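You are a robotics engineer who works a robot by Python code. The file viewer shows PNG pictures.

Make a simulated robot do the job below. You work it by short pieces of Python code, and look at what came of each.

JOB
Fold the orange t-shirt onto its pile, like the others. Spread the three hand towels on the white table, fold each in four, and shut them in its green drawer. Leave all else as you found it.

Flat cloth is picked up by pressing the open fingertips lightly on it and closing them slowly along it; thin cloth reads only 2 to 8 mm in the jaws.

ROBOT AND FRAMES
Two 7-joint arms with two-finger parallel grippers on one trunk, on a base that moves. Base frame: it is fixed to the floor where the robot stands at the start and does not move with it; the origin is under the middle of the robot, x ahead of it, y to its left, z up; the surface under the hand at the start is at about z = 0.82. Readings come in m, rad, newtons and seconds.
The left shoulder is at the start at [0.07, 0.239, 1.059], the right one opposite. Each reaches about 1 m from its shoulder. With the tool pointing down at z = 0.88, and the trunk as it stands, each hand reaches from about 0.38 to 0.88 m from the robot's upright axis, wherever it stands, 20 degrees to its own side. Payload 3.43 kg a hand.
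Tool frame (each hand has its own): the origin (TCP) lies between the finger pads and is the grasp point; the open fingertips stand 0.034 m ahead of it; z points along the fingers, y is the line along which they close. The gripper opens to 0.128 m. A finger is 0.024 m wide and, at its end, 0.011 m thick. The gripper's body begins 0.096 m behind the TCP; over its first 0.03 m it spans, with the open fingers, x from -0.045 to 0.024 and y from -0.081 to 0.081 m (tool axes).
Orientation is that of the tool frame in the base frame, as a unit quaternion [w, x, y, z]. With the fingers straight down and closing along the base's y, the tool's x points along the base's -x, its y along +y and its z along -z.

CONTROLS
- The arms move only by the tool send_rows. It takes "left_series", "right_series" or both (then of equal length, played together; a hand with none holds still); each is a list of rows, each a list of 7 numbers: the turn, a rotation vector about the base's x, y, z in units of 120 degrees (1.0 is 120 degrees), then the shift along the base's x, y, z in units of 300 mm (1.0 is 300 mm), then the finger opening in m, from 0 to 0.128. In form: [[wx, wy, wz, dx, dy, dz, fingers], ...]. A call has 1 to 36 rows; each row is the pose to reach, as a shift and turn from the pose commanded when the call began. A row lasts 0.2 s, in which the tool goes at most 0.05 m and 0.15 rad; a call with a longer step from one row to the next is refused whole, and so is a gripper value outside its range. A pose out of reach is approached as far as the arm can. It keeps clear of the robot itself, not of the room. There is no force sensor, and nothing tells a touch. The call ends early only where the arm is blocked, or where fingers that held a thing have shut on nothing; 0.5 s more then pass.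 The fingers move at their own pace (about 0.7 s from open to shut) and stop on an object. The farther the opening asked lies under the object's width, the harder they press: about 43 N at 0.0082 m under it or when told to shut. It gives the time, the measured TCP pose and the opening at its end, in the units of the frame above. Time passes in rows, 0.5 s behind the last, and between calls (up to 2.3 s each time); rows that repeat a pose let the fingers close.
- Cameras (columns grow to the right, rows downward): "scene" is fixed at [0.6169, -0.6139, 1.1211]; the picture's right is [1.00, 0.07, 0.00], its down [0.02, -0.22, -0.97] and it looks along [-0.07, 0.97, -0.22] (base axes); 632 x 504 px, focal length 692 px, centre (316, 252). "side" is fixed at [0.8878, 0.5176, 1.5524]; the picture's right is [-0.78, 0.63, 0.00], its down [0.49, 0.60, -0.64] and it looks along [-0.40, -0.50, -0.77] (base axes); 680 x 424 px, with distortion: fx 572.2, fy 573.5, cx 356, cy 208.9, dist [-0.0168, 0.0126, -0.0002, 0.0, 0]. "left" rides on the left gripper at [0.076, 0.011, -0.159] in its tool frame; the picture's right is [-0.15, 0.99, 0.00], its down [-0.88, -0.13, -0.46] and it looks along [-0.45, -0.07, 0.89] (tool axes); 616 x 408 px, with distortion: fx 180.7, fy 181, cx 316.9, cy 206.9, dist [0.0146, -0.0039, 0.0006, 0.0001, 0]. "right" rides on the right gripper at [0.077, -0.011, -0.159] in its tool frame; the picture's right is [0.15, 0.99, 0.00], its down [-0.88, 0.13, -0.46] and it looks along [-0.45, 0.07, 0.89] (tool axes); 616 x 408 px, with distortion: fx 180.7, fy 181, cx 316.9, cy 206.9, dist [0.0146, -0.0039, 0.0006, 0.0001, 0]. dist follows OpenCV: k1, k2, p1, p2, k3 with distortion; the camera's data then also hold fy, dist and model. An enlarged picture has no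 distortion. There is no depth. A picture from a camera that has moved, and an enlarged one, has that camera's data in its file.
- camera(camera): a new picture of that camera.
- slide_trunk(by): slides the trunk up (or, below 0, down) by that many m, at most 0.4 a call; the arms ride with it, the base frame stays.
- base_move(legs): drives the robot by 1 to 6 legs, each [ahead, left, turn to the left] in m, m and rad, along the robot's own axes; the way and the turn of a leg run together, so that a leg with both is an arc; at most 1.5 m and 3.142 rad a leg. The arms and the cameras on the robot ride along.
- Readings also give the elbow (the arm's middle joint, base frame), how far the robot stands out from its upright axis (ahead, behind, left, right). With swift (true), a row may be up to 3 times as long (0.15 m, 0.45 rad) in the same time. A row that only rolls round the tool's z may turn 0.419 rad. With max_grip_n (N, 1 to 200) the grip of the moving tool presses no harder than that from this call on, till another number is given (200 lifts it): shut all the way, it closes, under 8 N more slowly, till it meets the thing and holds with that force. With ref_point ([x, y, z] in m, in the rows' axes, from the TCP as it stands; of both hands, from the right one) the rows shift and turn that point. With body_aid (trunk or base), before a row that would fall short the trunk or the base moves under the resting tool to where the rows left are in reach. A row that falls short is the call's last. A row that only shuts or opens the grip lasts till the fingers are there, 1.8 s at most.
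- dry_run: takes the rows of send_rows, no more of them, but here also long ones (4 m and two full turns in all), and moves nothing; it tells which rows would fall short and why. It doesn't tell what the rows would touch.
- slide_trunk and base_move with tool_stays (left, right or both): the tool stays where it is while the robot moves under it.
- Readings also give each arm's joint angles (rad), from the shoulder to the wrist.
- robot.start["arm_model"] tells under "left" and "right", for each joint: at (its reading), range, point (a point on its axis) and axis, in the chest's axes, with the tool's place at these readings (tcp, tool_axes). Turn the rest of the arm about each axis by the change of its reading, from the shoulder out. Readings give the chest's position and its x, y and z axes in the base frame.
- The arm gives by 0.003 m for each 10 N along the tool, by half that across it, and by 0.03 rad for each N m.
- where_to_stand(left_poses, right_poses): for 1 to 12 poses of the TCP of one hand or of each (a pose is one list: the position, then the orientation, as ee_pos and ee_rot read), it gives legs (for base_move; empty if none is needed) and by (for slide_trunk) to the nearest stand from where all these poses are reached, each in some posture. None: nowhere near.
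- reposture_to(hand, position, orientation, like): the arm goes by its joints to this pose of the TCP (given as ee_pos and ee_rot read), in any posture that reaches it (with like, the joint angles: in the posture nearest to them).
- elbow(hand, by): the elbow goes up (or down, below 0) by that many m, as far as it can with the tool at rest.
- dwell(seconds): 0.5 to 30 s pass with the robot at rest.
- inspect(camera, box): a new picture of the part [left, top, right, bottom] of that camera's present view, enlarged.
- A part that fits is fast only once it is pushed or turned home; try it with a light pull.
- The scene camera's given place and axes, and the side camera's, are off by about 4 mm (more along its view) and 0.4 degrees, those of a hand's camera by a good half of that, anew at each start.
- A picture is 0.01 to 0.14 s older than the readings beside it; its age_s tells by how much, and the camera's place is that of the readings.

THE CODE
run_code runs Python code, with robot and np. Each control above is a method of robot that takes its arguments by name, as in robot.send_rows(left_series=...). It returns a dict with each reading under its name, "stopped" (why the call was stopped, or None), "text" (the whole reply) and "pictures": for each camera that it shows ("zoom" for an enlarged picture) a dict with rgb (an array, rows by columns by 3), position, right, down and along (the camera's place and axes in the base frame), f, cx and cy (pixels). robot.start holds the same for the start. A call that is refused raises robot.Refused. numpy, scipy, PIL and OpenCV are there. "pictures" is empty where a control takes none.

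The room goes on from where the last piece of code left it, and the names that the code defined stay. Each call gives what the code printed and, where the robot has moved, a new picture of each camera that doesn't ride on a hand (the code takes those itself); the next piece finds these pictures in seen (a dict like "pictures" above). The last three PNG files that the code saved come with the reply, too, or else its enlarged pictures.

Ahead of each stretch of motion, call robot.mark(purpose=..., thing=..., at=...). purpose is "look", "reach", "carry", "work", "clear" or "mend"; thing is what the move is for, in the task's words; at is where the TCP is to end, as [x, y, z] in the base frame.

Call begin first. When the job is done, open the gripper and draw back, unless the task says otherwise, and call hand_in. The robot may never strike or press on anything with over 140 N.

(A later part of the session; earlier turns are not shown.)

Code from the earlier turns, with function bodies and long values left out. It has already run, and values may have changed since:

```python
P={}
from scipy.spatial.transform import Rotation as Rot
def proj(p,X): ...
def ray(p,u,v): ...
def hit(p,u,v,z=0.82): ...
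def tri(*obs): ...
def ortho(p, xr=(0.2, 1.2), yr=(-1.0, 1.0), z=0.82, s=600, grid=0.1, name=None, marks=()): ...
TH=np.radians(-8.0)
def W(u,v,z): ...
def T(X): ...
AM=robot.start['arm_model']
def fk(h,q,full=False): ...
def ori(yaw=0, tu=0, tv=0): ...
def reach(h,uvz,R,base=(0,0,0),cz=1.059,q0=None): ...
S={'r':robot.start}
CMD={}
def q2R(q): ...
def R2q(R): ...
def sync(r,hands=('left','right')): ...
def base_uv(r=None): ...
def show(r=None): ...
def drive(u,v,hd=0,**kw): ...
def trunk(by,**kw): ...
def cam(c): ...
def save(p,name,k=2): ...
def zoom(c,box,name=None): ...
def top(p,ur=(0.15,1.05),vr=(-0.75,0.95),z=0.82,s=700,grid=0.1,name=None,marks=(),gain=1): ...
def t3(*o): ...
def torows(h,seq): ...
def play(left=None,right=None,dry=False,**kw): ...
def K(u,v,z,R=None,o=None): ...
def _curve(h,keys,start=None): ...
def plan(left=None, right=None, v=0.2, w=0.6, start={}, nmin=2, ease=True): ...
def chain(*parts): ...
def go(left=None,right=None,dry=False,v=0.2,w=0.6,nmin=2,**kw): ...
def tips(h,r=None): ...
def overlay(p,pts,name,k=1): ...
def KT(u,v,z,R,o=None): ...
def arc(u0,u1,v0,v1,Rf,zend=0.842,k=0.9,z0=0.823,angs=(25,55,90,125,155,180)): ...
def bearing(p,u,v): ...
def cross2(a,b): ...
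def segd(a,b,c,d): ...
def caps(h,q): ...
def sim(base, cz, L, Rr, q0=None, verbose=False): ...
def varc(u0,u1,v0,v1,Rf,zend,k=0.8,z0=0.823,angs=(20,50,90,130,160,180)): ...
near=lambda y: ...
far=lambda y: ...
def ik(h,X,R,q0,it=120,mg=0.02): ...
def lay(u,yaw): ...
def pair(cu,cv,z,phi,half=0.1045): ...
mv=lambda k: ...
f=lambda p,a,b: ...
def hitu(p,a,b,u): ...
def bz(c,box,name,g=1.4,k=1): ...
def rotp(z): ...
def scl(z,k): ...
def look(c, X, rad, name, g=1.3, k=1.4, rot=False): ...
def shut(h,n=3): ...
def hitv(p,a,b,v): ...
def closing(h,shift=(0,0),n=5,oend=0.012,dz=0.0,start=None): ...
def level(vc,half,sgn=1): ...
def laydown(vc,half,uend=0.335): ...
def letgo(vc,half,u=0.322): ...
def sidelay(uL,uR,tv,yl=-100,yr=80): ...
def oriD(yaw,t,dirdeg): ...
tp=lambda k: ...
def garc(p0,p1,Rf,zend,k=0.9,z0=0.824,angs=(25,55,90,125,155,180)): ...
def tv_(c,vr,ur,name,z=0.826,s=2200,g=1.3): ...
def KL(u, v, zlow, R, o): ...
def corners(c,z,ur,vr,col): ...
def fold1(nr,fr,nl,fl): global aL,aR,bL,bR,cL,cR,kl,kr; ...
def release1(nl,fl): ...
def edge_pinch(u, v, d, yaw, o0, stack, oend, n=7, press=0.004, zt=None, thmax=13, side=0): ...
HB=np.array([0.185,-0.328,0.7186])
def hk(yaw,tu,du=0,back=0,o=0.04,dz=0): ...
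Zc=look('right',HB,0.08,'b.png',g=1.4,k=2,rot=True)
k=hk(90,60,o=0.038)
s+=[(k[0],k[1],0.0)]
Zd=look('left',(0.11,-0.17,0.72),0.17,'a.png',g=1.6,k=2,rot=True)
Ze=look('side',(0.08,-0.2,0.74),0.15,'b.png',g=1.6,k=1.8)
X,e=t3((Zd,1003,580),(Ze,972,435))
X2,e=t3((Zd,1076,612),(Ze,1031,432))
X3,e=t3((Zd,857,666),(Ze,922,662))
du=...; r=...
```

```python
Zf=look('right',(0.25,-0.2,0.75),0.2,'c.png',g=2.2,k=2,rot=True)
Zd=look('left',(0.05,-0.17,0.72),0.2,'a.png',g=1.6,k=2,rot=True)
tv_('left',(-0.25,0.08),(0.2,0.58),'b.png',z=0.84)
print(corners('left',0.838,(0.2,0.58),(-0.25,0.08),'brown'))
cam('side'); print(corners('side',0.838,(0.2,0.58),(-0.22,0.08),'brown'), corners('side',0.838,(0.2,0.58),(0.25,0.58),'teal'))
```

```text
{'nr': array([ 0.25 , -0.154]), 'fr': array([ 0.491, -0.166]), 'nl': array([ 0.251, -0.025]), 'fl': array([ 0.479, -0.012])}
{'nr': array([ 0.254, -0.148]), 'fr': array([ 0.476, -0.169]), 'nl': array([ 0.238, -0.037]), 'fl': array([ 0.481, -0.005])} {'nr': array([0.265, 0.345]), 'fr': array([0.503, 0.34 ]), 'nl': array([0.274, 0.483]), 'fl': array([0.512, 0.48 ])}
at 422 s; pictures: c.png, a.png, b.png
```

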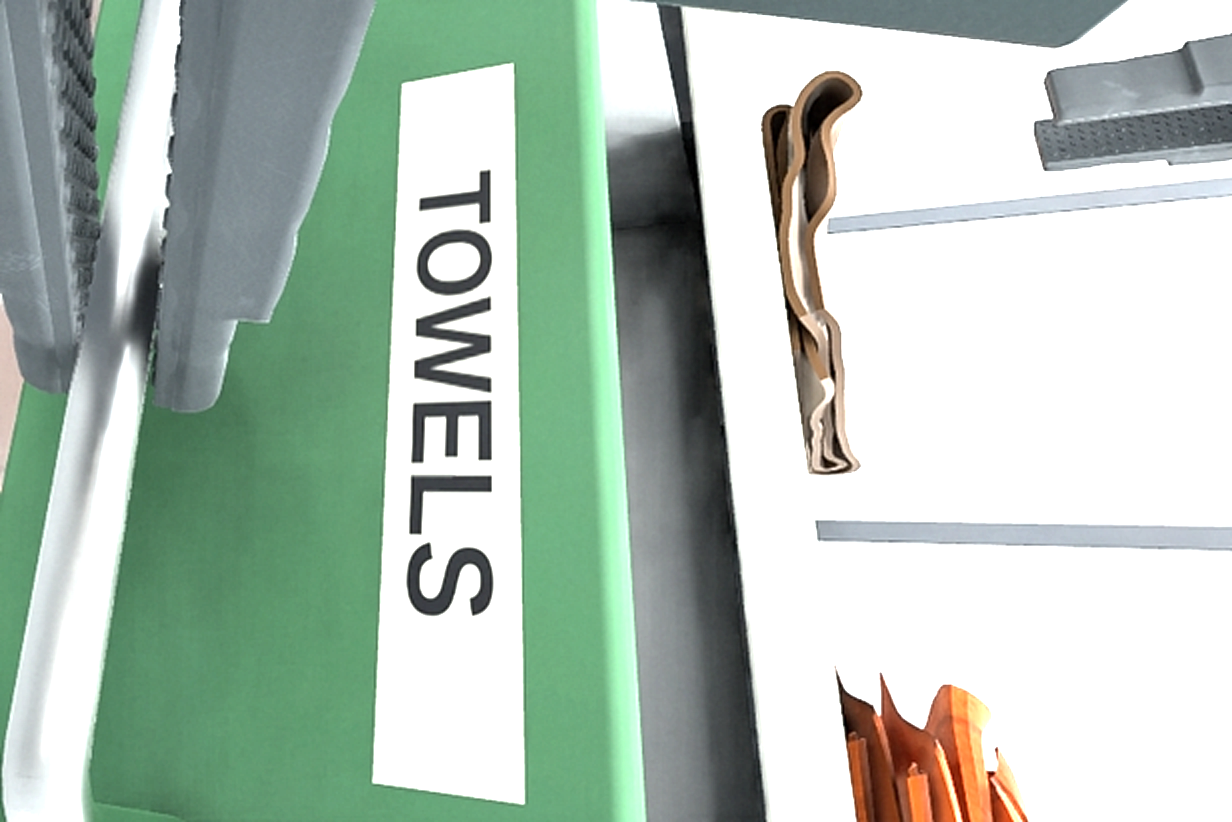

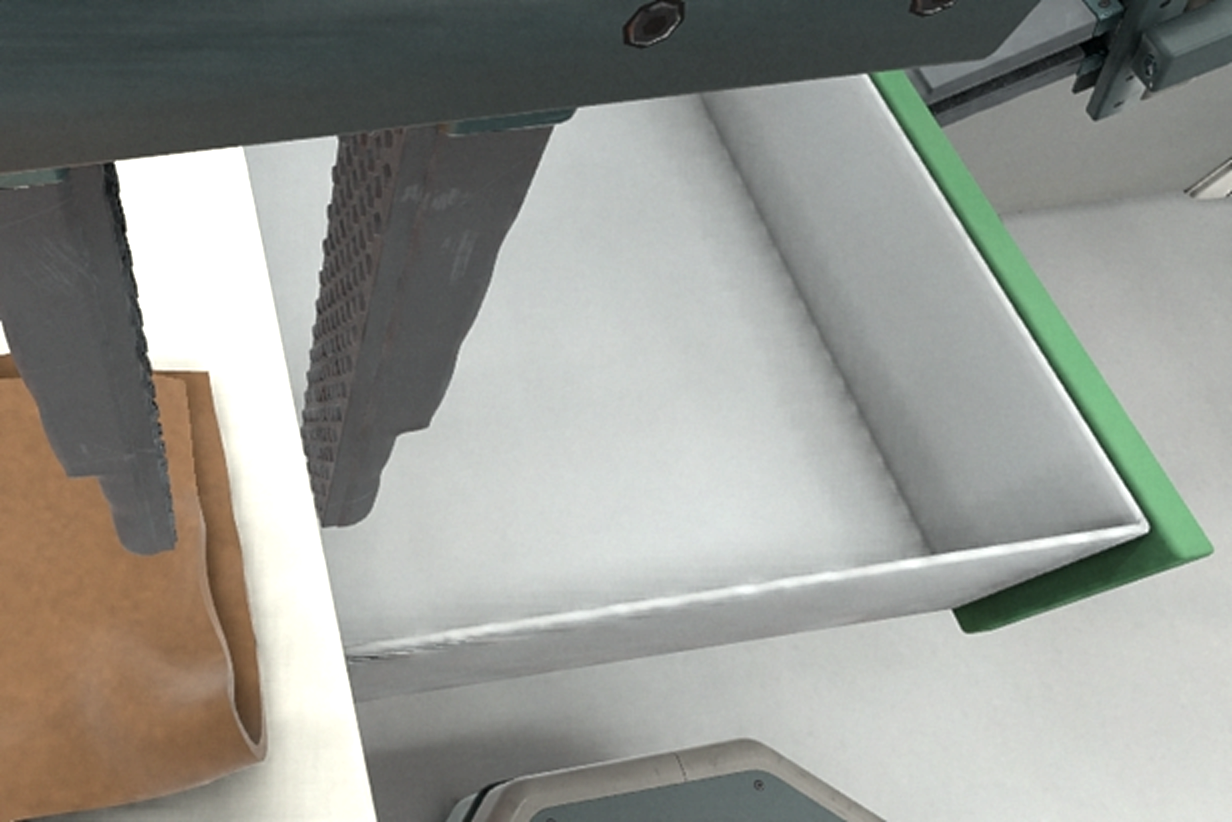

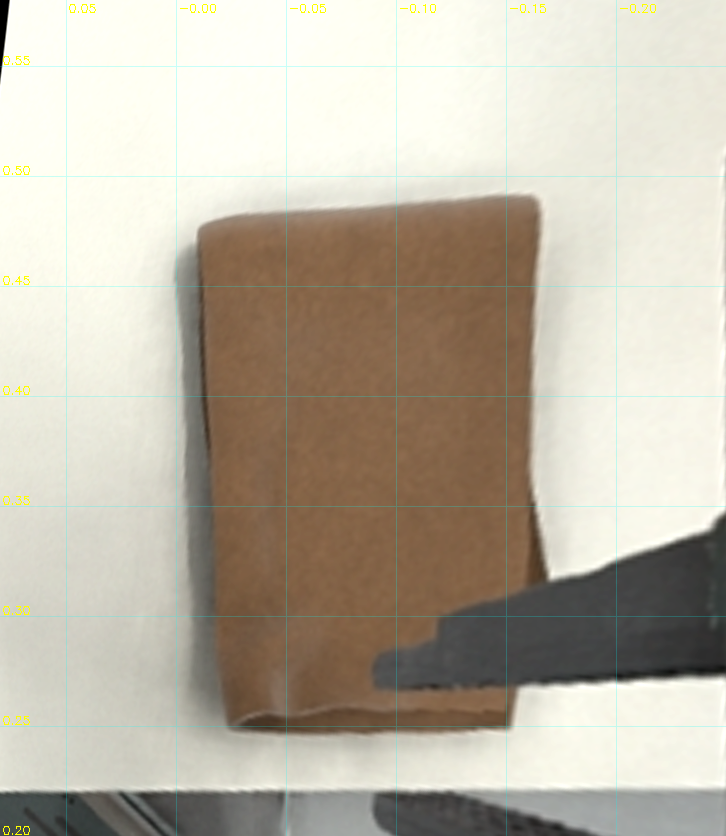

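```python
print('back corner',hitv(Zf,650,228,-0.066), 'inner front',T(hit(Zd,1143,525,0.7825)))
print('left wall',T(hit(Zd,700,595,0.7825)),T(hit(Zd,400,645,0.7825)))
SL=[-0.496,-0.328,-0.160]
def pinchkeys(u,v,d,yaw):
    a,b,rows=edge_pinch(u,v,d,yaw,0.062,0.013,0.016,n=6,press=0.002,thmax=24)
    return [a,b,rows[-2]]
def laykeys(v,yaw): return [KT(0.19,v,1.06,ori(yaw)),KT(0.19,v,0.89,ori(yaw)),KT(0.1,v,0.8,ori(yaw,5)),KT(-0.03,v,0.695,ori(yaw,12))]
ee=lambda k:list(map(float,k[0]))+list(map(float,np.roll(Rot.from_matrix(k[1]).as_quat(),1)))
br=pinchkeys(0.45,-0.089,(1,0.08),-85); te=pinchkeys(0.472,0.41,(1,-0.05),-93); pu=pinchkeys(0.566,0.805,(-0.985,0.17),-100)
for nm,ks in (('brown+right slot',br[1:]+laykeys(SL[0],-90)),('teal+mid',te[1:]+laykeys(SL[1],-90)),('purple+left',pu[1:]+laykeys(SL[2],-90)),
              ('brown,teal',br[1:]+te[1:]+laykeys(SL[0],-90)+laykeys(SL[1],-90)[1:]),('all',br[2:]+te[2:]+pu[1:]+laykeys(SL[0],-90)+laykeys(SL[2],-90)[1:])):
    r=robot.where_to_stand(left_poses=[ee(k) for k in ks]); print(nm,r['text'])
```

```text
back corner [ 0.3156 -0.066   0.7656] inner front [-0.101  -0.0646  0.7825]
left wall [ 0.0778 -0.0632  0.7825] [ 0.1923 -0.0614  0.7825]
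brown+right slot legs: [[0.15, -0.3, 0.0]]
by: 0.0
teal+mid legs: [[0.075, -0.15, 0.0]]
by: 0.0
purple+left legs: [[-0.075, 0.0, 0.0]]
by: -0.1
brown,teal legs: [[0.075, -0.15, 0.0], [0.0, 0.0, -0.524]]
by: -0.1
all legs: None
by: None
at 422 s; pictures: scene, side
```

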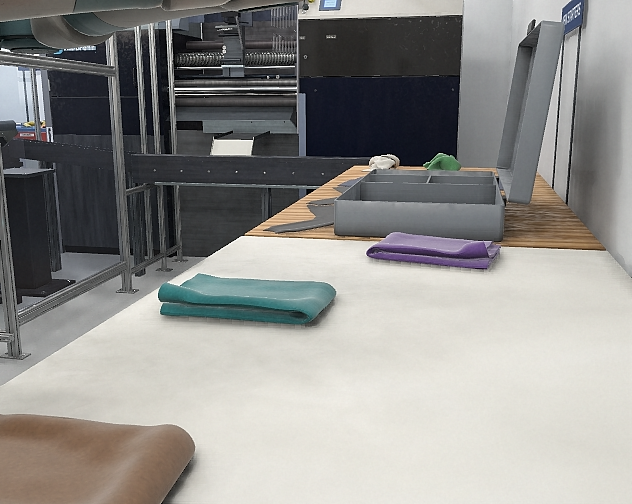

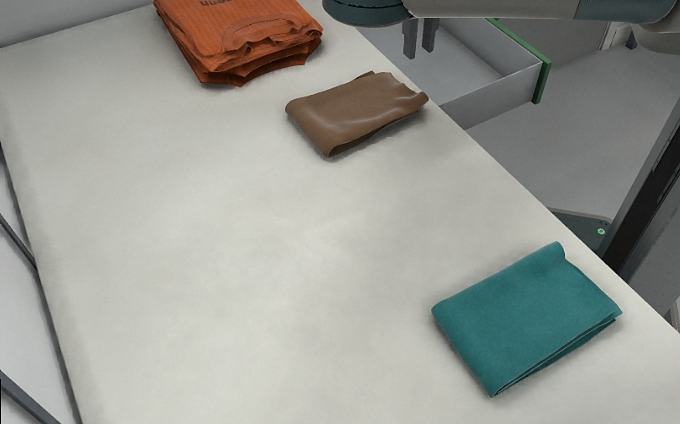

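```python
robot.mark(purpose='work',thing='green drawer (pull open)',at=hk(90,60,du=-0.375)[0].tolist())
for du in (-0.361,-0.377):
    r=go(right=[hk(90,60,du=du,o=0.0)],v=0.12,nmin=1)
    lag=T(r['right_ee_pos'])[0]-T(hk(90,60,du=du)[0])[0]; print(round(du,3),'lag %.4f'%lag,r['right_opening'],r['time'])
    if lag>0.0105 or r['stopped']: break
show()
for yaw in (-90,):
    s=chain(dict(left=[br[0],br[1]]),dict(left=[br[2]]),dict(left=[KT(0.40,-0.1,1.0,ori(-88,-8))]+laykeys(SL[2],yaw)[:2]),dict(left=laykeys(SL[2],yaw)[2:3]+[KT(-0.06,SL[2],0.695,ori(yaw,12))]))
    play(**s,dry=True)
print(S['r']['text'])
```

```text
-0.361 lag 0.0066 0.0117 422.8
-0.377 lag 0.0065 0.0117 423.5
t 423.5 stopped None base [ -0.098   0.232 -44.311] chest z 1.2377
  left [ 0.2496 -0.0697  0.9639] cmd [ 0.25  -0.07   0.964] rot err 0.004 open 0.0301 q [ 1.62  0.36 -1.74  2.1   1.54 -1.42  0.94] elbow [0.5  0.16 1.25]
  right [-0.1976 -0.3268  0.7267] cmd [-0.2041 -0.328   0.7268] rot err 0.009 open 0.0117 q [-0.89  1.13  0.02  1.72 -0.24  0.54 -0.72] elbow [-0.57 -0.18  1.1 ]
left hand would fall short: row 35, 36 (row 35: the arm would meet the robot's body; short by 0.035 m and 0.017 rad; no clear posture reaches the last pose from here; it does with the base -0.071 m ahead and -0.071 to the left; it does with the tool turned by [0.035, 0.262, 0.0] rad about the base axes; with body_aid the robot looks for a place from which the rows are in reach)
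time: 423.5
left_ee_pos: [0.2375, -0.1038, 0.9639]
left_ee_rot: [0.0, 0.755, 0.656, 0.002]
left_opening: 0.0301
left_joint angles: [1.625, 0.36, -1.74, 2.1, 1.538, -1.417, 0.941]
left_elbow: [0.513, 0.085, 1.255]
right_ee_pos: [-0.2412, -0.2961, 0.7267]
right_ee_rot: [0.331, -0.569, 0.651, -0.379]
right_opening: 0.0117
right_joint angles: [-0.89, 1.131, 0.021, 1.724, -0.236, 0.541, -0.716]
right_elbow: [-0.594, -0.098, 1.098]
right joints allow a turn about the tool's z of: [4.363, -2.967]
trunk travel left (down, up): [-0.719, 0.221]
robot x, y, heading: [-0.0649, 0.2439, -0.913]
stands out: [0.55, 0.3, 0.43, 0.71]
chest position: [-0.0649, 0.242, 1.2377]
chest axes: [[0.6123, -0.7906, -0.0034], [0.7906, 0.6123, 0.001], [0.0013, -0.0033, 1.0]]
at 424 s; pictures: scene, side
```

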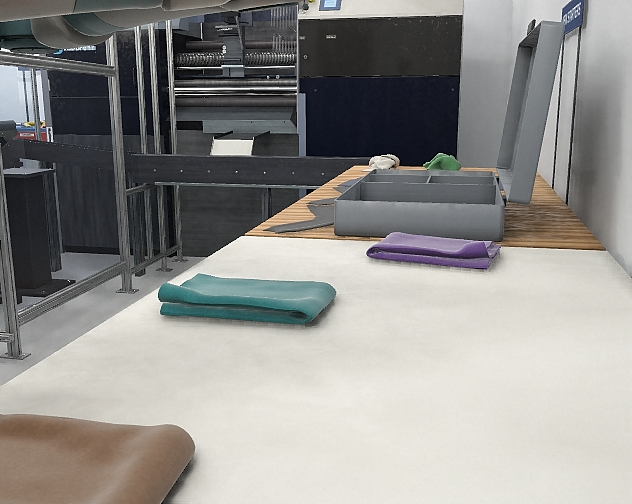

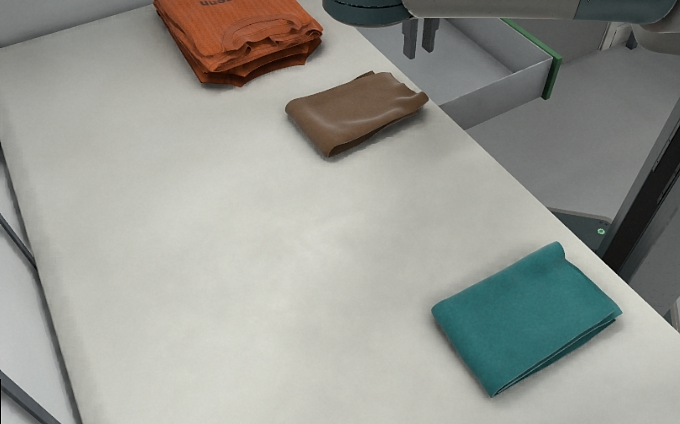

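```python
UE=-0.055
def laykeys(v,yaw=-90): return [KT(0.185,v,1.05,ori(yaw)),KT(0.185,v,0.89,ori(yaw)),KT(0.07,v,0.8,ori(yaw,5)),KT(UE,v,0.695,ori(yaw,12))]
def stand_of(r):
    x,y,th=S['r']['robot x, y, heading']
    for a,l,t in r['legs']:
        if abs(t)>1e-6 and abs(a)+abs(l)>0: print('arc')
        x+=np.cos(th)*a-np.sin(th)*l; y+=np.sin(th)*a+np.cos(th)*l; th+=t
    return T(np.array([x,y,0]))[:2],round(np.degrees(th-TH),1),round(S['r']['chest position'][2]+r['by'],3)
L0,L1,L2=[laykeys(v) for v in SL]
hk_now=tuple(CMD['right'])
for nm,ks in (('all but purple',br[1:]+te[1:]+[L0[0],L0[1],L0[3],L1[3],L2[0],L2[1],L2[3]]),('purple+left',pu[1:]+L2),('purple',pu)):
    r=robot.where_to_stand(left_poses=[ee(k) for k in ks]); print(nm,r['text'].replace('\n',' '), stand_of(r) if r['legs'] is not None else None)
play(**chain(dict(left=[KT(0.4,0.45,0.98,ori(-95)),pu[0],pu[1]]),dict(left=[pu[2]])),dry=True)
# column's foot
pl=scl(rotp(cam('left')),2)
x,y,th=S['r']['robot x, y, heading']; Rb=Rot.from_euler('z',th).as_matrix()
for z in (0.2,0.28):
    print(z,[ (Rb.T@(hit(pl,a,b,z)-[x,y,0])).round(2) for a,b in ((862,646),(812,788),(800,531),(700,547))])
```

```text
all but purple legs: [[0.075, -0.15, 0.0], [0.0, 0.0, -0.262]] by: -0.1 (array([-0.1493,  0.0728]), np.float64(-59.3), 1.138)
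purple+left legs: [[0.0, 0.0, -0.262]] by: -0.1 (array([-0.0982,  0.2325]), np.float64(-59.3), 1.138)
purple legs: [] by: 0.0 (array([-0.0982,  0.2325]), np.float64(-44.3), 1.238)
left hand would fall short: row 6, 7, 8, 9, 10, 11, 12, 13, 14, 15, 16, 17, 18, 19, 20, 21, 22, 23, 24, 25, 26, 27, 28, 29, 30 (row 6: joint 4 at its end (1 is at the shoulder); short by 0.033 m and 0.0 rad; another posture of the arm reaches the last pose; with body_aid the robot looks for a place from which the rows are in reach)
0.2 [array([-0.1 , -0.15,  0.2 ]), array([-0.1 ,  0.12,  0.2 ]), array([ 0.09, -0.29,  0.2 ]), array([ 0.26, -0.12,  0.2 ])]
0.28 [array([-0.06, -0.13,  0.28]), array([-0.05,  0.12,  0.28]), array([ 0.12, -0.26,  0.28]), array([ 0.28, -0.1 ,  0.28])]
at 424 s; pictures: scene, side
```

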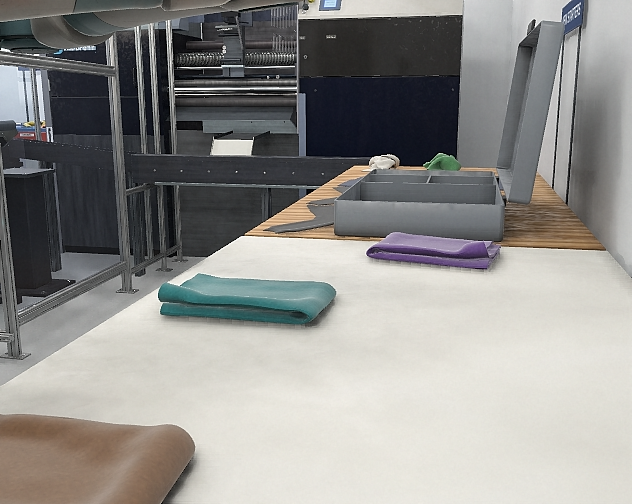

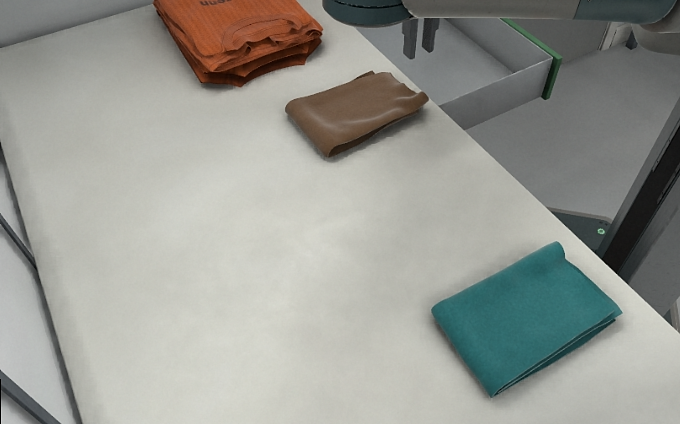

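```python
def lay_path(v,start):
    L=laykeys(v); return chain(dict(left=[start]),dict(left=L[:2]),dict(left=L[2:]))['left']
import itertools
res=[]
for bu,bv,hd,cz in itertools.product((-0.15,-0.08),(0.07,0.13),(-62,-72,-82),(1.238,1.15)):
    ks=[KT(0.45,0.0,1.08,ori(-90))]
    for i,pk in ((0,te),(1,br),(2,None)):
        L=laykeys(SL[i]); ks+=L+[KT(UE,SL[i],0.9,ori(-90)),KT(0.35,-0.15,0.98,ori(-90))]
        if pk: ks+=[KT(0.55,0.1,0.98,ori(-90))]+[k[:2]+(0.03,) for k in pk]+[KT(0.5,0.05,1.08,ori(-90))]
    s=plan(left=ks,v=0.3,w=1.0)['left'][4::3]
    w,q=sim((bu,bv,hd),cz,s,[hk_now]*len(s)); res.append(((bu,bv,hd,cz),w)); print((bu,bv,hd,cz),w)
```

```text
(-0.15, 0.07, -62, 1.238) {'err': 0.026, 'gap': 0.068, 'chest': 0.002, 'vmin': -0.551, 'umax': 0.646, 'q4lo': 1.026, 'q4hi': 2.493, 'q6': 1.923, 'q7': 1.893}
(-0.15, 0.07, -62, 1.15) {'err': 0.288, 'gap': 0.161, 'chest': 0.114, 'vmin': -0.551, 'umax': 0.646, 'q4lo': 1.195, 'q4hi': 2.493, 'q6': 1.987, 'q7': 1.365}
(-0.15, 0.07, -72, 1.238) {'err': 0.287, 'gap': 0.068, 'chest': 0.136, 'vmin': -0.551, 'umax': 0.646, 'q4lo': 1.232, 'q4hi': 2.493, 'q6': 1.987, 'q7': 1.503}
(-0.15, 0.07, -72, 1.15) {'err': 0.288, 'gap': 0.264, 'chest': 0.104, 'vmin': -0.512, 'umax': 0.645, 'q4lo': 1.64, 'q4hi': 2.493, 'q6': 1.987, 'q7': 1.526}
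(-0.15, 0.07, -82, 1.238) {'err': 0.262, 'gap': 0.161, 'chest': 0.126, 'vmin': -0.551, 'umax': 0.646, 'q4lo': 1.415, 'q4hi': 2.493, 'q6': 1.987, 'q7': 1.666}
(-0.15, 0.07, -82, 1.15) {'err': 0.216, 'gap': 0.161, 'chest': 0.081, 'vmin': -0.551, 'umax': 0.71, 'q4lo': 1.184, 'q4hi': 2.493, 'q6': 1.987, 'q7': 1.829}
(-0.15, 0.13, -62, 1.238) {'err': 0.01, 'gap': 0.068, 'chest': 0.055, 'vmin': -0.551, 'umax': 0.646, 'q4lo': 0.698, 'q4hi': 2.416, 'q6': 1.987, 'q7': 1.677}
(-0.15, 0.13, -62, 1.15) {'err': 0.309, 'gap': 0.161, 'chest': 0.123, 'vmin': -0.551, 'umax': 0.646, 'q4lo': 0.836, 'q4hi': 2.493, 'q6': 1.987, 'q7': 1.398}
(-0.15, 0.13, -72, 1.238) {'err': 0.014, 'gap': 0.068, 'chest': 0.051, 'vmin': -0.551, 'umax': 0.646, 'q4lo': 0.912, 'q4hi': 2.493, 'q6': 1.987, 'q7': 1.832}
(-0.15, 0.13, -72, 1.15) {'err': 0.314, 'gap': 0.276, 'chest': 0.104, 'vmin': -0.474, 'umax': 0.646, 'q4lo': 1.563, 'q4hi': 2.493, 'q6': 1.987, 'q7': 1.622}
(-0.15, 0.13, -82, 1.238) {'err': 0.254, 'gap': 0.16, 'chest': 0.133, 'vmin': -0.551, 'umax': 0.646, 'q4lo': 1.155, 'q4hi': 2.493, 'q6': 1.987, 'q7': 1.821}
(-0.15, 0.13, -82, 1.15) {'err': 0.201, 'gap': 0.16, 'chest': 0.104, 'vmin': -0.551, 'umax': 0.72, 'q4lo': 1.311, 'q4hi': 2.493, 'q6': 1.987, 'q7': 1.702}
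(-0.08, 0.07, -62, 1.238) {'err': 0.38, 'gap': 0.161, 'chest': 0.126, 'vmin': -0.551, 'umax': 0.648, 'q4lo': 0.933, 'q4hi': 2.493, 'q6': 1.987, 'q7': 1.357}
(-0.08, 0.07, -62, 1.15) {'err': 0.026, 'gap': 0.068, 'chest': -0.042, 'vmin': -0.551, 'umax': 0.655, 'q4lo': 1.068, 'q4hi': 2.493, 'q6': 1.987, 'q7': 2.092}
(-0.08, 0.07, -72, 1.238) {'err': 0.336, 'gap': 0.161, 'chest': 0.124, 'vmin': -0.551, 'umax': 0.658, 'q4lo': 1.104, 'q4hi': 2.493, 'q6': 1.987, 'q7': 1.45}
(-0.08, 0.07, -72, 1.15) {'err': 0.292, 'gap': 0.161, 'chest': 0.097, 'vmin': -0.551, 'umax': 0.719, 'q4lo': 1.264, 'q4hi': 2.493, 'q6': 1.987, 'q7': 1.746}
(-0.08, 0.07, -82, 1.238) {'err': 0.308, 'gap': 0.068, 'chest': 0.115, 'vmin': -0.551, 'umax': 0.659, 'q4lo': 1.299, 'q4hi': 2.493, 'q6': 1.987, 'q7': 1.768}
(-0.08, 0.07, -82, 1.15) {'err': 0.263, 'gap': 0.16, 'chest': 0.087, 'vmin': -0.551, 'umax': 0.765, 'q4lo': 1.445, 'q4hi': 2.493, 'q6': 1.987, 'q7': 2.091}
(-0.08, 0.13, -62, 1.238) {'err': 0.041, 'gap': 0.068, 'chest': 0.019, 'vmin': -0.551, 'umax': 0.654, 'q4lo': 0.845, 'q4hi': 2.493, 'q6': 1.987, 'q7': 1.776}
(-0.08, 0.13, -62, 1.15) {'err': 0.355, 'gap': 0.157, 'chest': 0.117, 'vmin': -0.551, 'umax': 0.654, 'q4lo': 0.938, 'q4hi': 2.493, 'q6': 1.987, 'q7': 1.428}
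(-0.08, 0.13, -72, 1.238) {'err': 0.346, 'gap': 0.16, 'chest': 0.131, 'vmin': -0.551, 'umax': 0.66, 'q4lo': 0.732, 'q4hi': 2.493, 'q6': 1.987, 'q7': 1.51}
(-0.08, 0.13, -72, 1.15) {'err': 0.357, 'gap': 0.29, 'chest': 0.108, 'vmin': -0.455, 'umax': 0.656, 'q4lo': 1.693, 'q4hi': 2.493, 'q6': 1.987, 'q7': 1.531}
(-0.08, 0.13, -82, 1.238) {'err': 0.301, 'gap': 0.067, 'chest': 0.126, 'vmin': -0.551, 'umax': 0.658, 'q4lo': 1.02, 'q4hi': 2.493, 'q6': 1.987, 'q7': 1.831}
(-0.08, 0.13, -82, 1.15) {'err': 0.287, 'gap': 0.271, 'chest': 0.096, 'vmin': -0.523, 'umax': 0.659, 'q4lo': 1.563, 'q4hi': 2.493, 'q6': 1.987, 'q7': 1.723}
at 424 s; pictures: none, as the robot has not moved
```

```python
play(**chain(dict(left=[KT(0.52,0.15,0.96,ori(-92)),KT(0.6,0.5,0.95,ori(-96)),pu[0],pu[1]]),dict(left=[pu[2]]),dict(left=[KT(0.66,0.78,0.96,ori(-98)),KT(0.68,0.65,1.08,ori(-95))])),dry=True)
Zp=look('scene',(0.64,0.79,0.835),0.09,'a.png',g=1.1,k=1.8)
for X in [(0.518,0.733,0.835),(0.545,0.89,0.835),(0.742,0.688,0.83),(0.772,0.84,0.83)]: print(np.round(proj(Zp,W(*X))))
```

```text
every row is in reach
[-80. 488.]
[149. 336.]
[1110.  625.]
[1244.  455.]
at 424 s; pictures: scene, side, a.png
```

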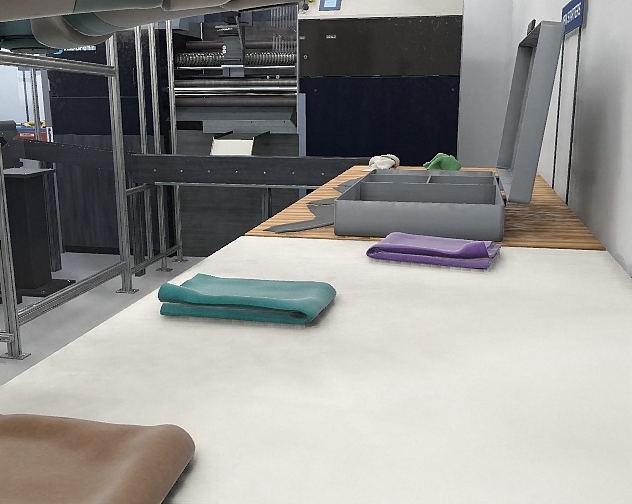

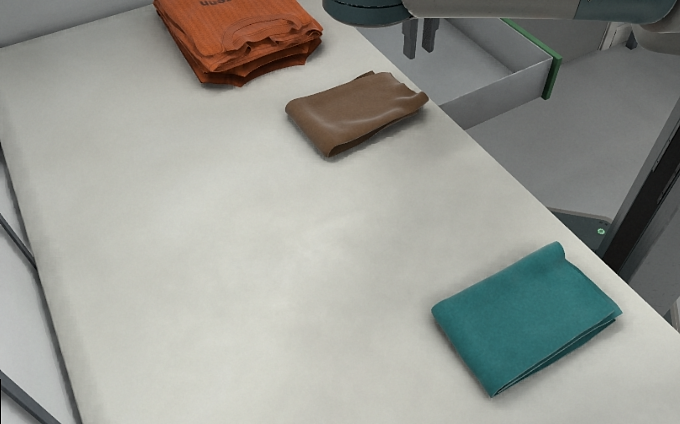

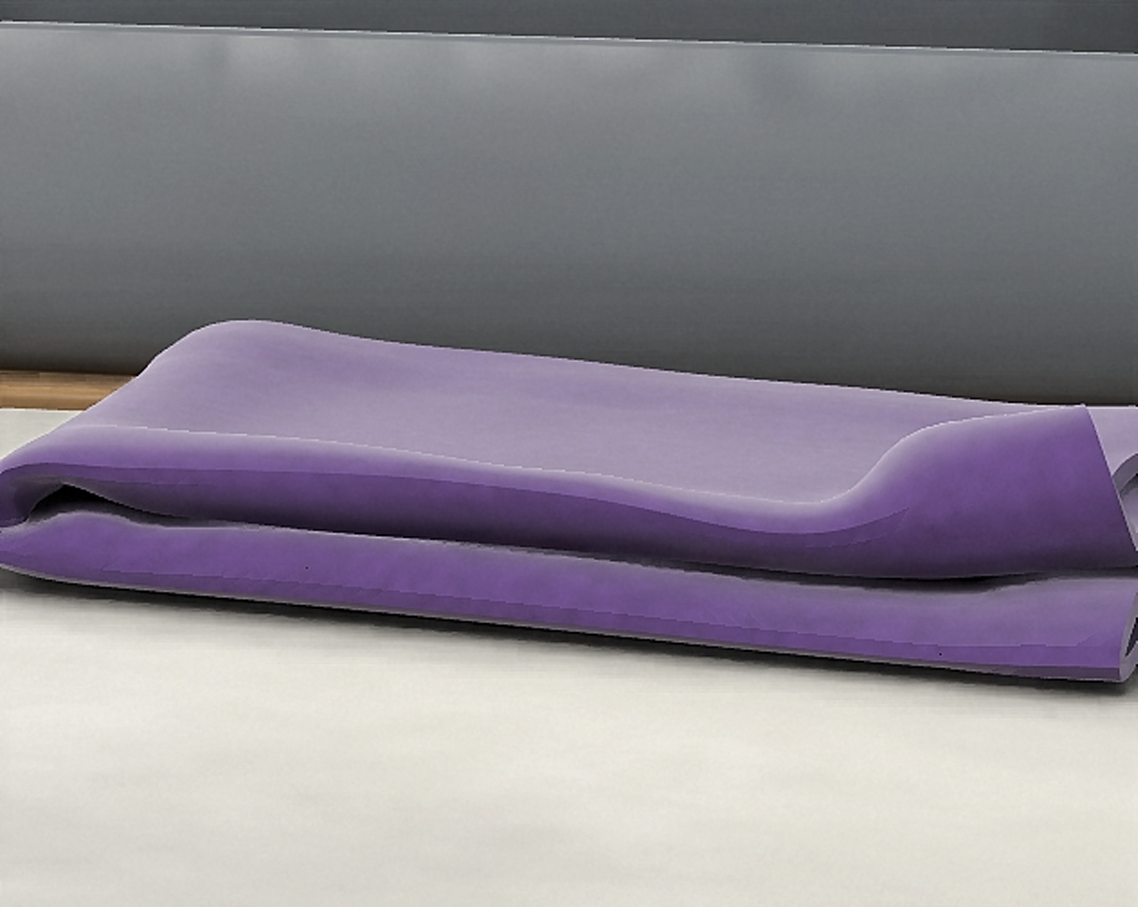

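```python
def qcost(h,q):
    lo,hi=np.array(AM[h]['range']).T; m=np.minimum(q-lo,hi-q)
    C=caps(h,q); ch=min(min(segd(p1,p2,np.array([0.04,y,-0.13]),np.array([0.04,y,0.1])) for y in (-0.05,0.05))-r-0.1 for p1,p2,r in C[1:])
    return np.sum(np.maximum(0,0.5-m)**2)+30*max(0,0.1-ch)**2,ch,m.min(),int(m.argmin())
def ik2(h,X,R,q):
    q,e=ik(h,X,R,q,it=40); best=(qcost(h,q)[0]+50*e,q,e)
    x,r,ax,pt=fk(h,q,True); J=np.r_[np.cross(ax,x-pt).T,ax.T]; n=np.linalg.svd(J)[2][-1]
    for s in (-0.25,-0.08,0.08,0.25):
        q2,e2=ik(h,X,R,q+s*n,it=25); c=qcost(h,q2)[0]+50*e2
        if c<best[0]: best=(c,q2,e2)
    return best[1],best[2]
def sim2(base,cz,L,h='left',q=None,verbose=False):
    Rb=Rot.from_euler('z',TH+np.radians(base[2])).as_matrix(); o=W(base[0],base[1],cz); q=np.array(S['r'][h+'_joint angles'] if q is None else q); out=[]
    for i,k in enumerate(L):
        for _ in range(4 if i==0 else 1): q,e=ik2(h,Rb.T@(k[0]-o),Rb.T@k[1],q)
        c,ch,m,j=qcost(h,q); out.append((e,ch,m,j,q[3]))
        if verbose: print(T(k[0]).round(2),'e %.3f ch %.3f'%(e,ch),q.round(2))
    a=np.array(out); i=a[:,2].argmin()
    return 'err %.3f chest %.3f@%s margin %.2f j%d@%s q4lo %.2f'%(a[:,0].max(),a[:,1].min(),T(L[a[:,1].argmin()][0]).round(2),a[i,2],a[i,3]+1,T(L[i][0]).round(2),a[:,4].min())
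import time; t0=time.time()
def seq(ks): return plan(left=ks[1:],start={'left':ks[0][:2]+(0.03,)},v=0.24,w=0.7,ease=False)['left'][::2]+[ks[-1]]
print('calib',sim2(base_uv(),1.238,seq([KT(0.45,-0.05,1.05,ori(-90))]+laykeys(SL[2]))))
for st in [(-0.15,0.13,-72,1.238),(-0.15,0.08,-62,1.14),(-0.15,0.13,-72,1.14),(-0.2,0.1,-65,1.238),(-0.2,0.1,-65,1.14)]:
    print(st)
    for i in (0,2): print('   slot',i,sim2(st[:3],st[3],seq([KT(0.5,0.0,1.05,ori(-90))]+laykeys(SL[i]))))
    print('   teal',sim2(st[:3],st[3],seq([KT(0.5,0.0,0.95,ori(-90))]+te+[KT(0.47,0.35,1.05,ori(-90)),KT(0.5,0.0,1.05,ori(-90))])))
print(time.time()-t0)
```

```text
calib err 0.002 chest 0.141@[-0.06 -0.16  0.73] margin 0.02 j2@[-0.06 -0.16  0.73] q4lo 1.41
(-0.15, 0.13, -72, 1.238)
   slot 0 err 0.000 chest 0.251@[-0.06 -0.5   0.73] margin 0.19 j2@[-0.06 -0.5   0.73] q4lo 0.84
   slot 2 err 0.002 chest 0.111@[ 0.03 -0.16  0.8 ] margin 0.02 j4@[ 0.18 -0.16  1.03] q4lo 2.05
   teal err 0.047 chest 0.357@[0.47 0.37 1.04] margin 0.02 j2@[0.47 0.37 1.04] q4lo 1.64
(-0.15, 0.08, -62, 1.14)
   slot 0 err 0.000 chest 0.257@[-0.06 -0.5   0.73] margin 0.12 j2@[-0.06 -0.5   0.73] q4lo 1.11
   slot 2 err 0.016 chest 0.031@[-0.02 -0.16  0.76] margin 0.02 j4@[ 0.18 -0.16  0.95] q4lo 2.13
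   teal err 0.000 chest 0.368@[0.48 0.39 0.97] margin 0.03 j2@[0.47 0.35 1.08] q4lo 1.68
(-0.15, 0.13, -72, 1.14)
   slot 0 err 0.324 chest 0.307@[-0.06 -0.5   0.73] margin 0.02 j2@[ 0.24 -0.41  1.08] q4lo 1.55
   slot 2 err 0.234 chest 0.158@[ 0.07 -0.16  0.84] margin 0.02 j4@[ 0.18 -0.16  0.95] q4lo 2.13
   teal err 0.112 chest 0.357@[0.48 0.39 0.97] margin 0.02 j2@[0.51 0.39 0.92] q4lo 1.72
(-0.2, 0.1, -65, 1.238)
   slot 0 err 0.000 chest 0.248@[-0.06 -0.5   0.73] margin 0.20 j2@[-0.06 -0.5   0.73] q4lo 0.94
   slot 2 err 0.000 chest 0.117@[-0.02 -0.16  0.76] margin 0.07 j4@[ 0.18 -0.16  1.03] q4lo 2.07
   teal err 0.000 chest 0.367@[0.47 0.35 1.08] margin 0.04 j2@[0.47 0.35 1.08] q4lo 1.45
(-0.2, 0.1, -65, 1.14)
   slot 0 err 0.000 chest 0.284@[-0.06 -0.5   0.73] margin 0.06 j6@[ 0.47 -0.04  1.08] q4lo 1.14
   slot 2 err 0.007 chest 0.063@[-0.02 -0.16  0.76] margin 0.01 j6@[ 0.46 -0.02  1.08] q4lo 1.98
   teal err 0.000 chest 0.373@[0.47 0.37 1.04] margin 0.05 j2@[0.47 0.37 1.04] q4lo 1.53
3.412010669708252
at 424 s; pictures: none, as the robot has not moved
```

```python
for st in [(-0.2,0.13,-68,1.238),(-0.22,0.12,-66,1.238)]:
    print(st)
    for i in (0,1,2): print('   slot',i,sim2(st[:3],st[3],seq([KT(0.5,0.0,1.05,ori(-90))]+laykeys(SL[i]))))
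    print('   teal',sim2(st[:3],st[3],seq([KT(0.5,0.0,0.95,ori(-90))]+te+[KT(0.47,0.33,1.05,ori(-90)),KT(0.5,0.0,1.05,ori(-90))])))
a,b,rows=edge_pinch(0.566,0.805,(-0.985,0.17),-100,0.062,0.013,0.016,n=6,press=0.002,thmax=24)
robot.mark(purpose='reach',thing='folded purple towel',at=b[0].tolist())
r=go(left=[KT(0.52,0.15,0.95,ori(-92),0.04),KT(0.59,0.5,0.94,ori(-96),0.055),(a[0]+W(0,0,0.025),a[1],a[2])],v=0.24); show()
tv_('left',(0.64,0.95),(0.45,0.82),'a.png',z=0.838)
print(corners('left',0.836,(0.45,0.85),(0.62,0.95),'purple'))
Zp=look('scene',(0.58,0.79,0.85),0.09,'b.png',g=1.1,k=1.8)
```

```text
(-0.2, 0.13, -68, 1.238)
   slot 0 err 0.000 chest 0.251@[-0.06 -0.5   0.73] margin 0.19 j2@[-0.06 -0.5   0.73] q4lo 0.82
   slot 1 err 0.000 chest 0.268@[-0.06 -0.33  0.73] margin 0.22 j6@[ 0.47 -0.03  1.08] q4lo 1.60
   slot 2 err 0.000 chest 0.135@[-0.02 -0.16  0.76] margin 0.11 j4@[ 0.18 -0.16  1.03] q4lo 2.06
   teal err 0.000 chest 0.369@[0.47 0.33 1.08] margin 0.04 j2@[0.47 0.33 1.08] q4lo 1.51
(-0.22, 0.12, -66, 1.238)
   slot 0 err 0.000 chest 0.251@[-0.06 -0.5   0.73] margin 0.21 j2@[-0.06 -0.5   0.73] q4lo 0.86
   slot 1 err 0.000 chest 0.266@[-0.06 -0.33  0.73] margin 0.24 j6@[ 0.47 -0.03  1.08] q4lo 1.63
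   slot 2 err 0.000 chest 0.137@[-0.02 -0.16  0.76] margin 0.14 j4@[ 0.13 -0.16  0.87] q4lo 2.00
   teal err 0.000 chest 0.389@[0.47 0.33 1.08] margin 0.13 j2@[0.47 0.33 1.08] q4lo 1.42
t 429.9 stopped None base [ -0.098   0.232 -44.311] chest z 1.2383
  left [0.5293 0.8122 0.9099] cmd [0.53   0.8112 0.9099] rot err 0.003 open 0.061 q [ 1.78  2.35 -1.79  1.53  1.46 -1.32 -1.77] elbow [0.15 0.78 1.17]
  right [-0.1983 -0.3268  0.7268] cmd [-0.2041 -0.328   0.7268] rot err 0.006 open 0.0117 q [-0.88  1.13  0.01  1.72 -0.24  0.54 -0.71] elbow [-0.57 -0.18  1.1 ]
{'nr': array([0.523, 0.735]), 'fr': array([0.766, 0.694]), 'nl': array([0.543, 0.881]), 'fl': array([0.77, 0.84])}
at 430 s; pictures: scene, side, a.png, b.png
```

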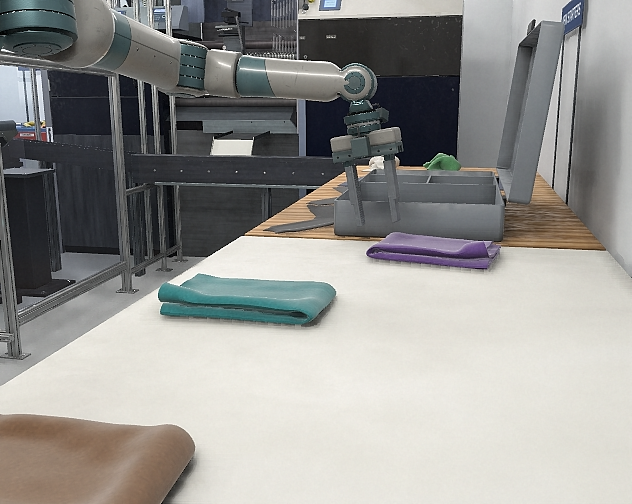

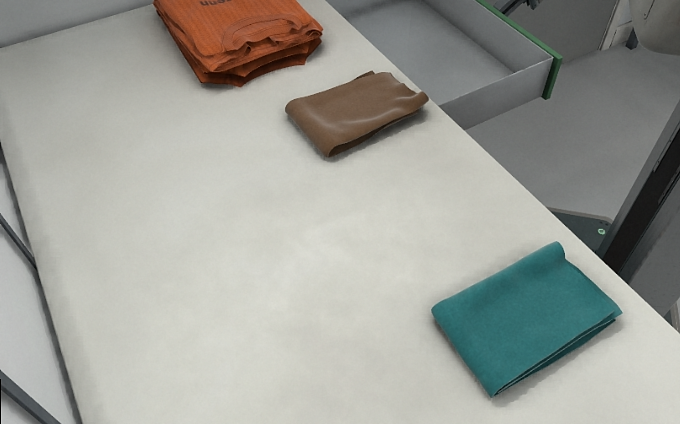

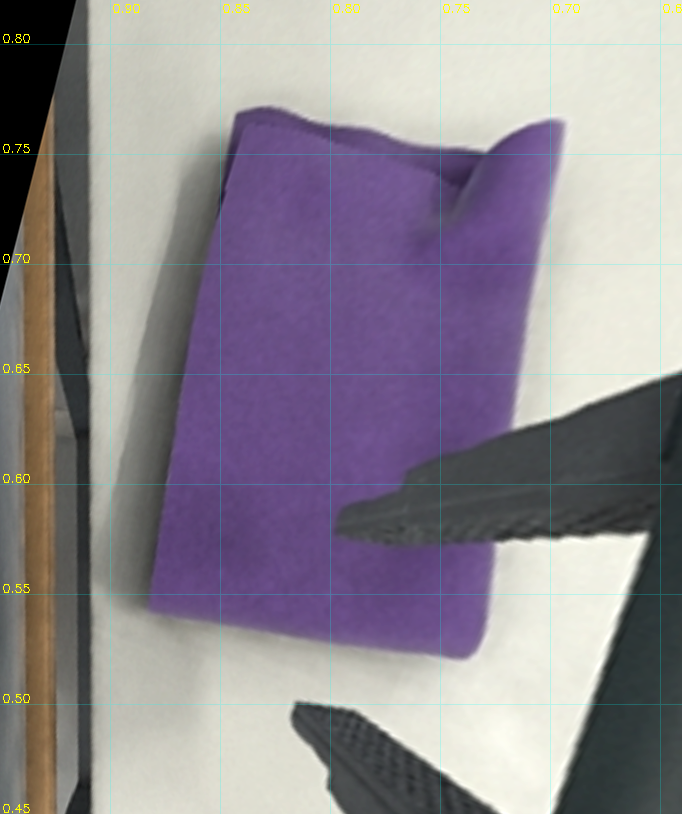

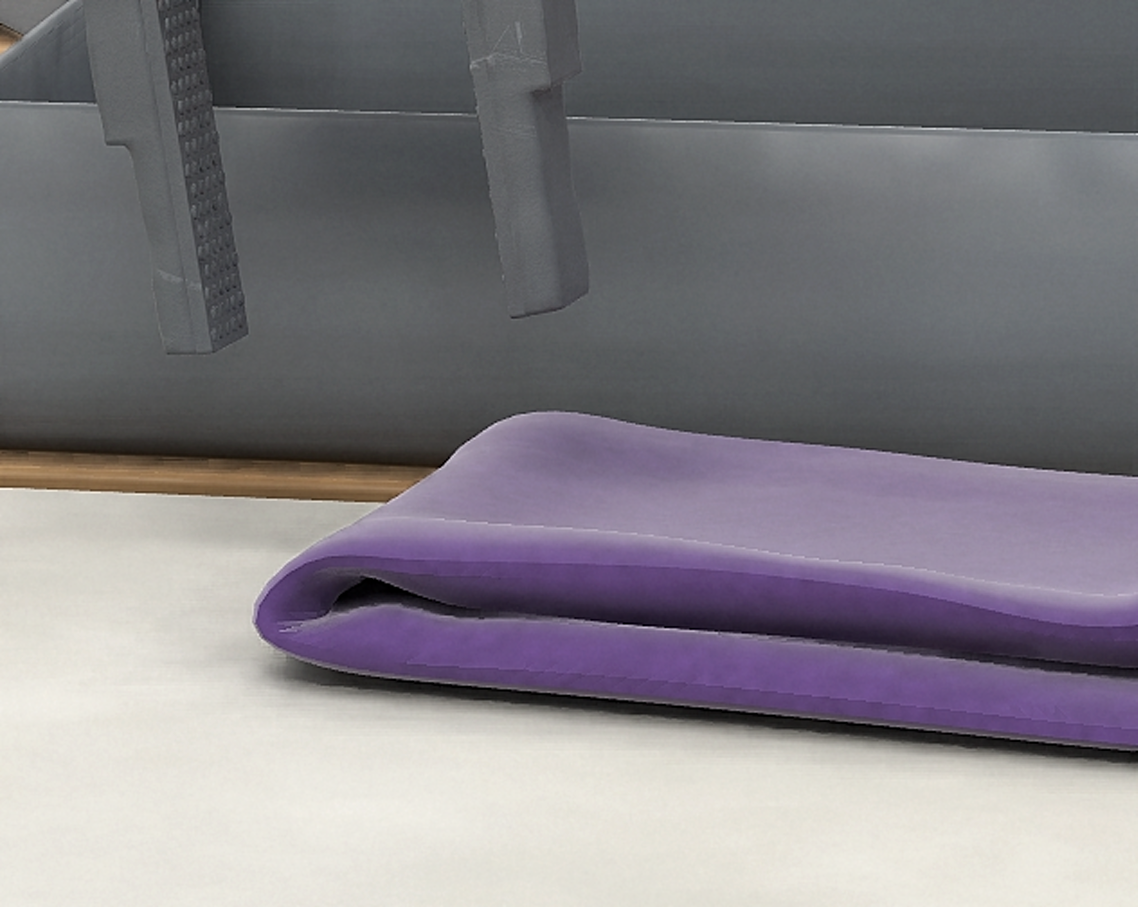

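```python
a,b,rows=edge_pinch(0.565,0.799,(-0.987,0.16),-99.5,0.060,0.013,0.016,n=6,press=0.002,thmax=24)
robot.mark(purpose='reach',thing='folded purple towel',at=rows[-2][0].tolist())
s=plan(left=[b],v=0.1)['left']+rows[:-1]
r=play(left=s); show()
Zp=look('scene',(0.58,0.79,0.85),0.09,'b.png',g=1.1,k=1.8)
look('left',(0.57,0.80,0.84),0.09,'a.png',g=1.5,k=1.8,rot=True);
```

```text
t 432.9 stopped None base [ -0.098   0.232 -44.368] chest z 1.2387
  left [0.544  0.8022 0.8623] cmd [0.5441 0.8024 0.8584] rot err 0.008 open 0.0086 q [ 1.94  2.46 -1.9   1.58  1.38 -1.07 -1.82] elbow [0.12 0.77 1.12]
  right [-0.1985 -0.3267  0.7268] cmd [-0.2041 -0.328   0.7268] rot err 0.004 open 0.0117 q [-0.88  1.13  0.01  1.72 -0.24  0.54 -0.71] elbow [-0.57 -0.18  1.1 ]
at 433 s; pictures: scene, side, b.png, a.png
```

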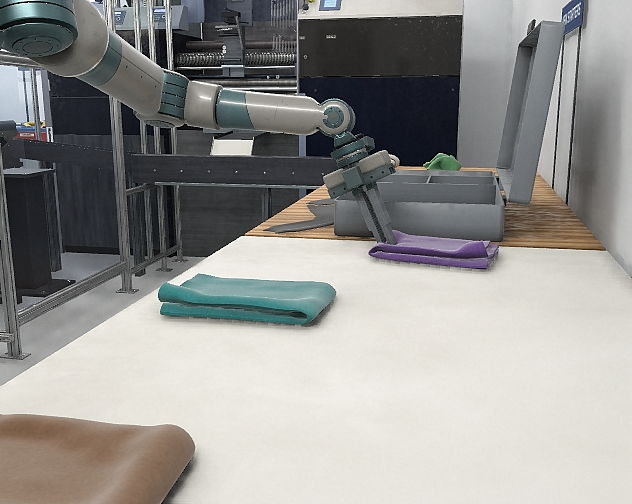

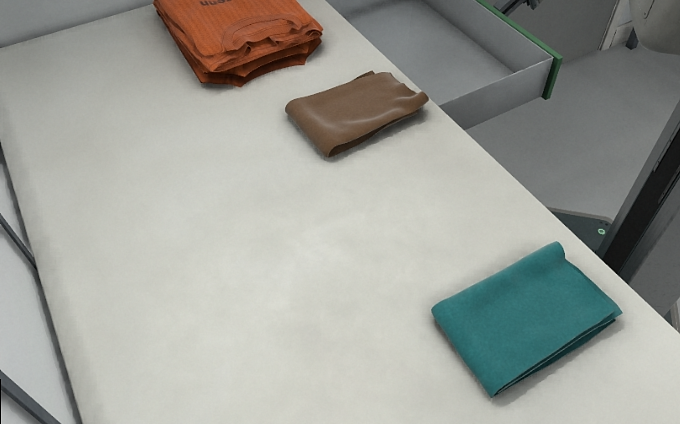

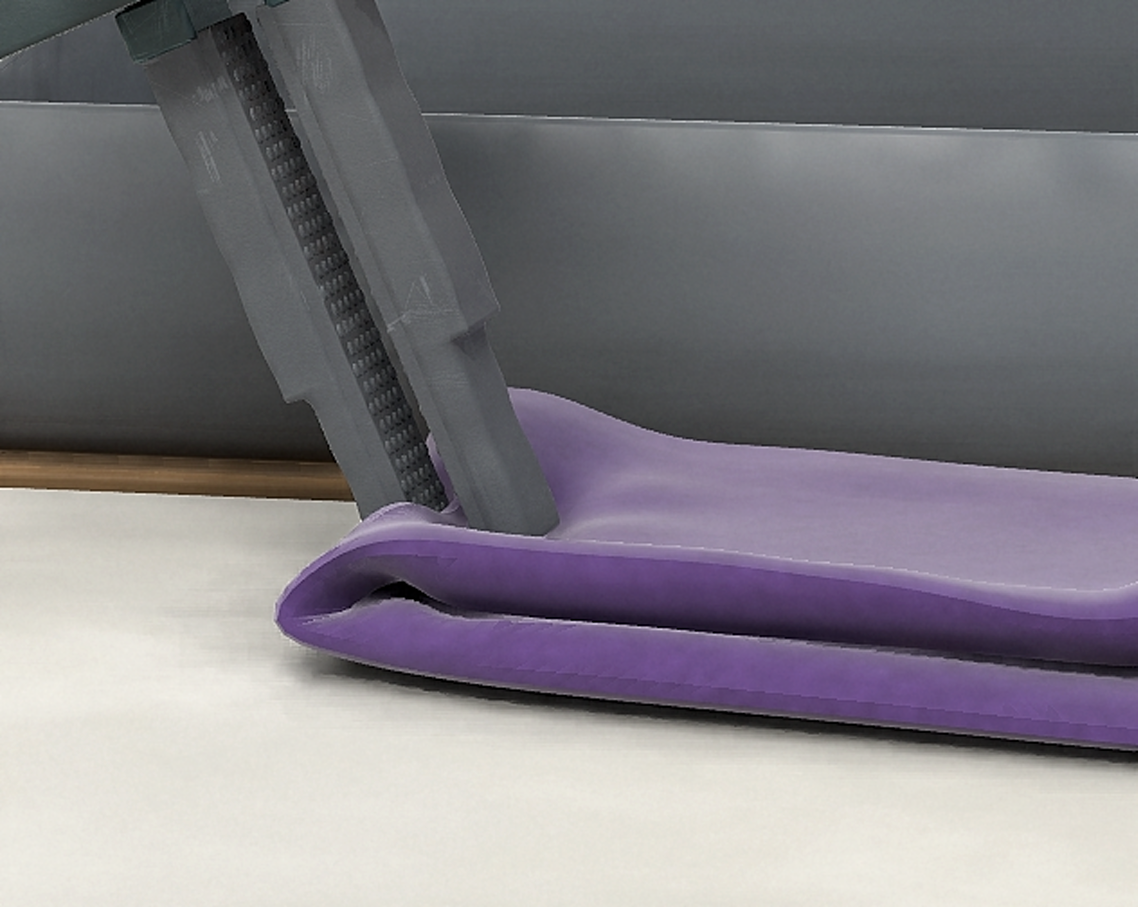

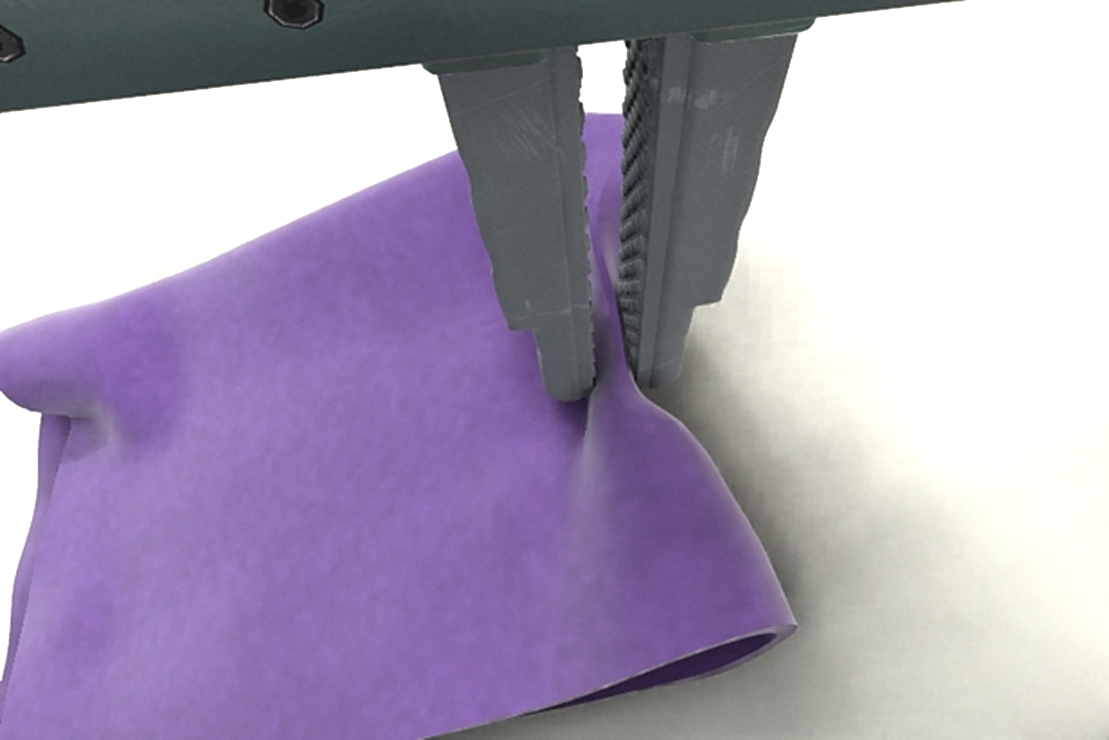

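```python
robot.mark(purpose='carry',thing='folded purple towel',at=KT(-0.055,SL[2],0.695,ori(-90,12))[0].tolist())
r=go(left=[KT(0.575,0.797,0.875,ori(-99.5,20,-3),0.0),KT(0.635,0.785,0.975,ori(-98,8,-1),0.0)],v=0.15); show()
Zp=look('scene',(0.65,0.79,0.9),0.13,'b.png',g=1.1,k=1.8)
look('left',(0.65,0.79,0.92),0.12,'a.png',g=1.5,k=1.8,rot=True);
```

```text
t 435.0 stopped None base [ -0.098   0.232 -44.311] chest z 1.2387
  left [0.6307 0.7862 1.0088] cmd [0.6303 0.7856 1.0087] rot err 0.004 open 0.0077 q [ 1.69  2.08 -1.57  1.32  1.51 -1.52 -1.7 ] elbow [0.26 0.76 1.22]
  right [-0.1986 -0.3267  0.7269] cmd [-0.2041 -0.328   0.7268] rot err 0.006 open 0.0117 q [-0.88  1.13  0.01  1.71 -0.24  0.54 -0.71] elbow [-0.57 -0.18  1.1 ]
at 435 s; pictures: scene, side, b.png, a.png
```

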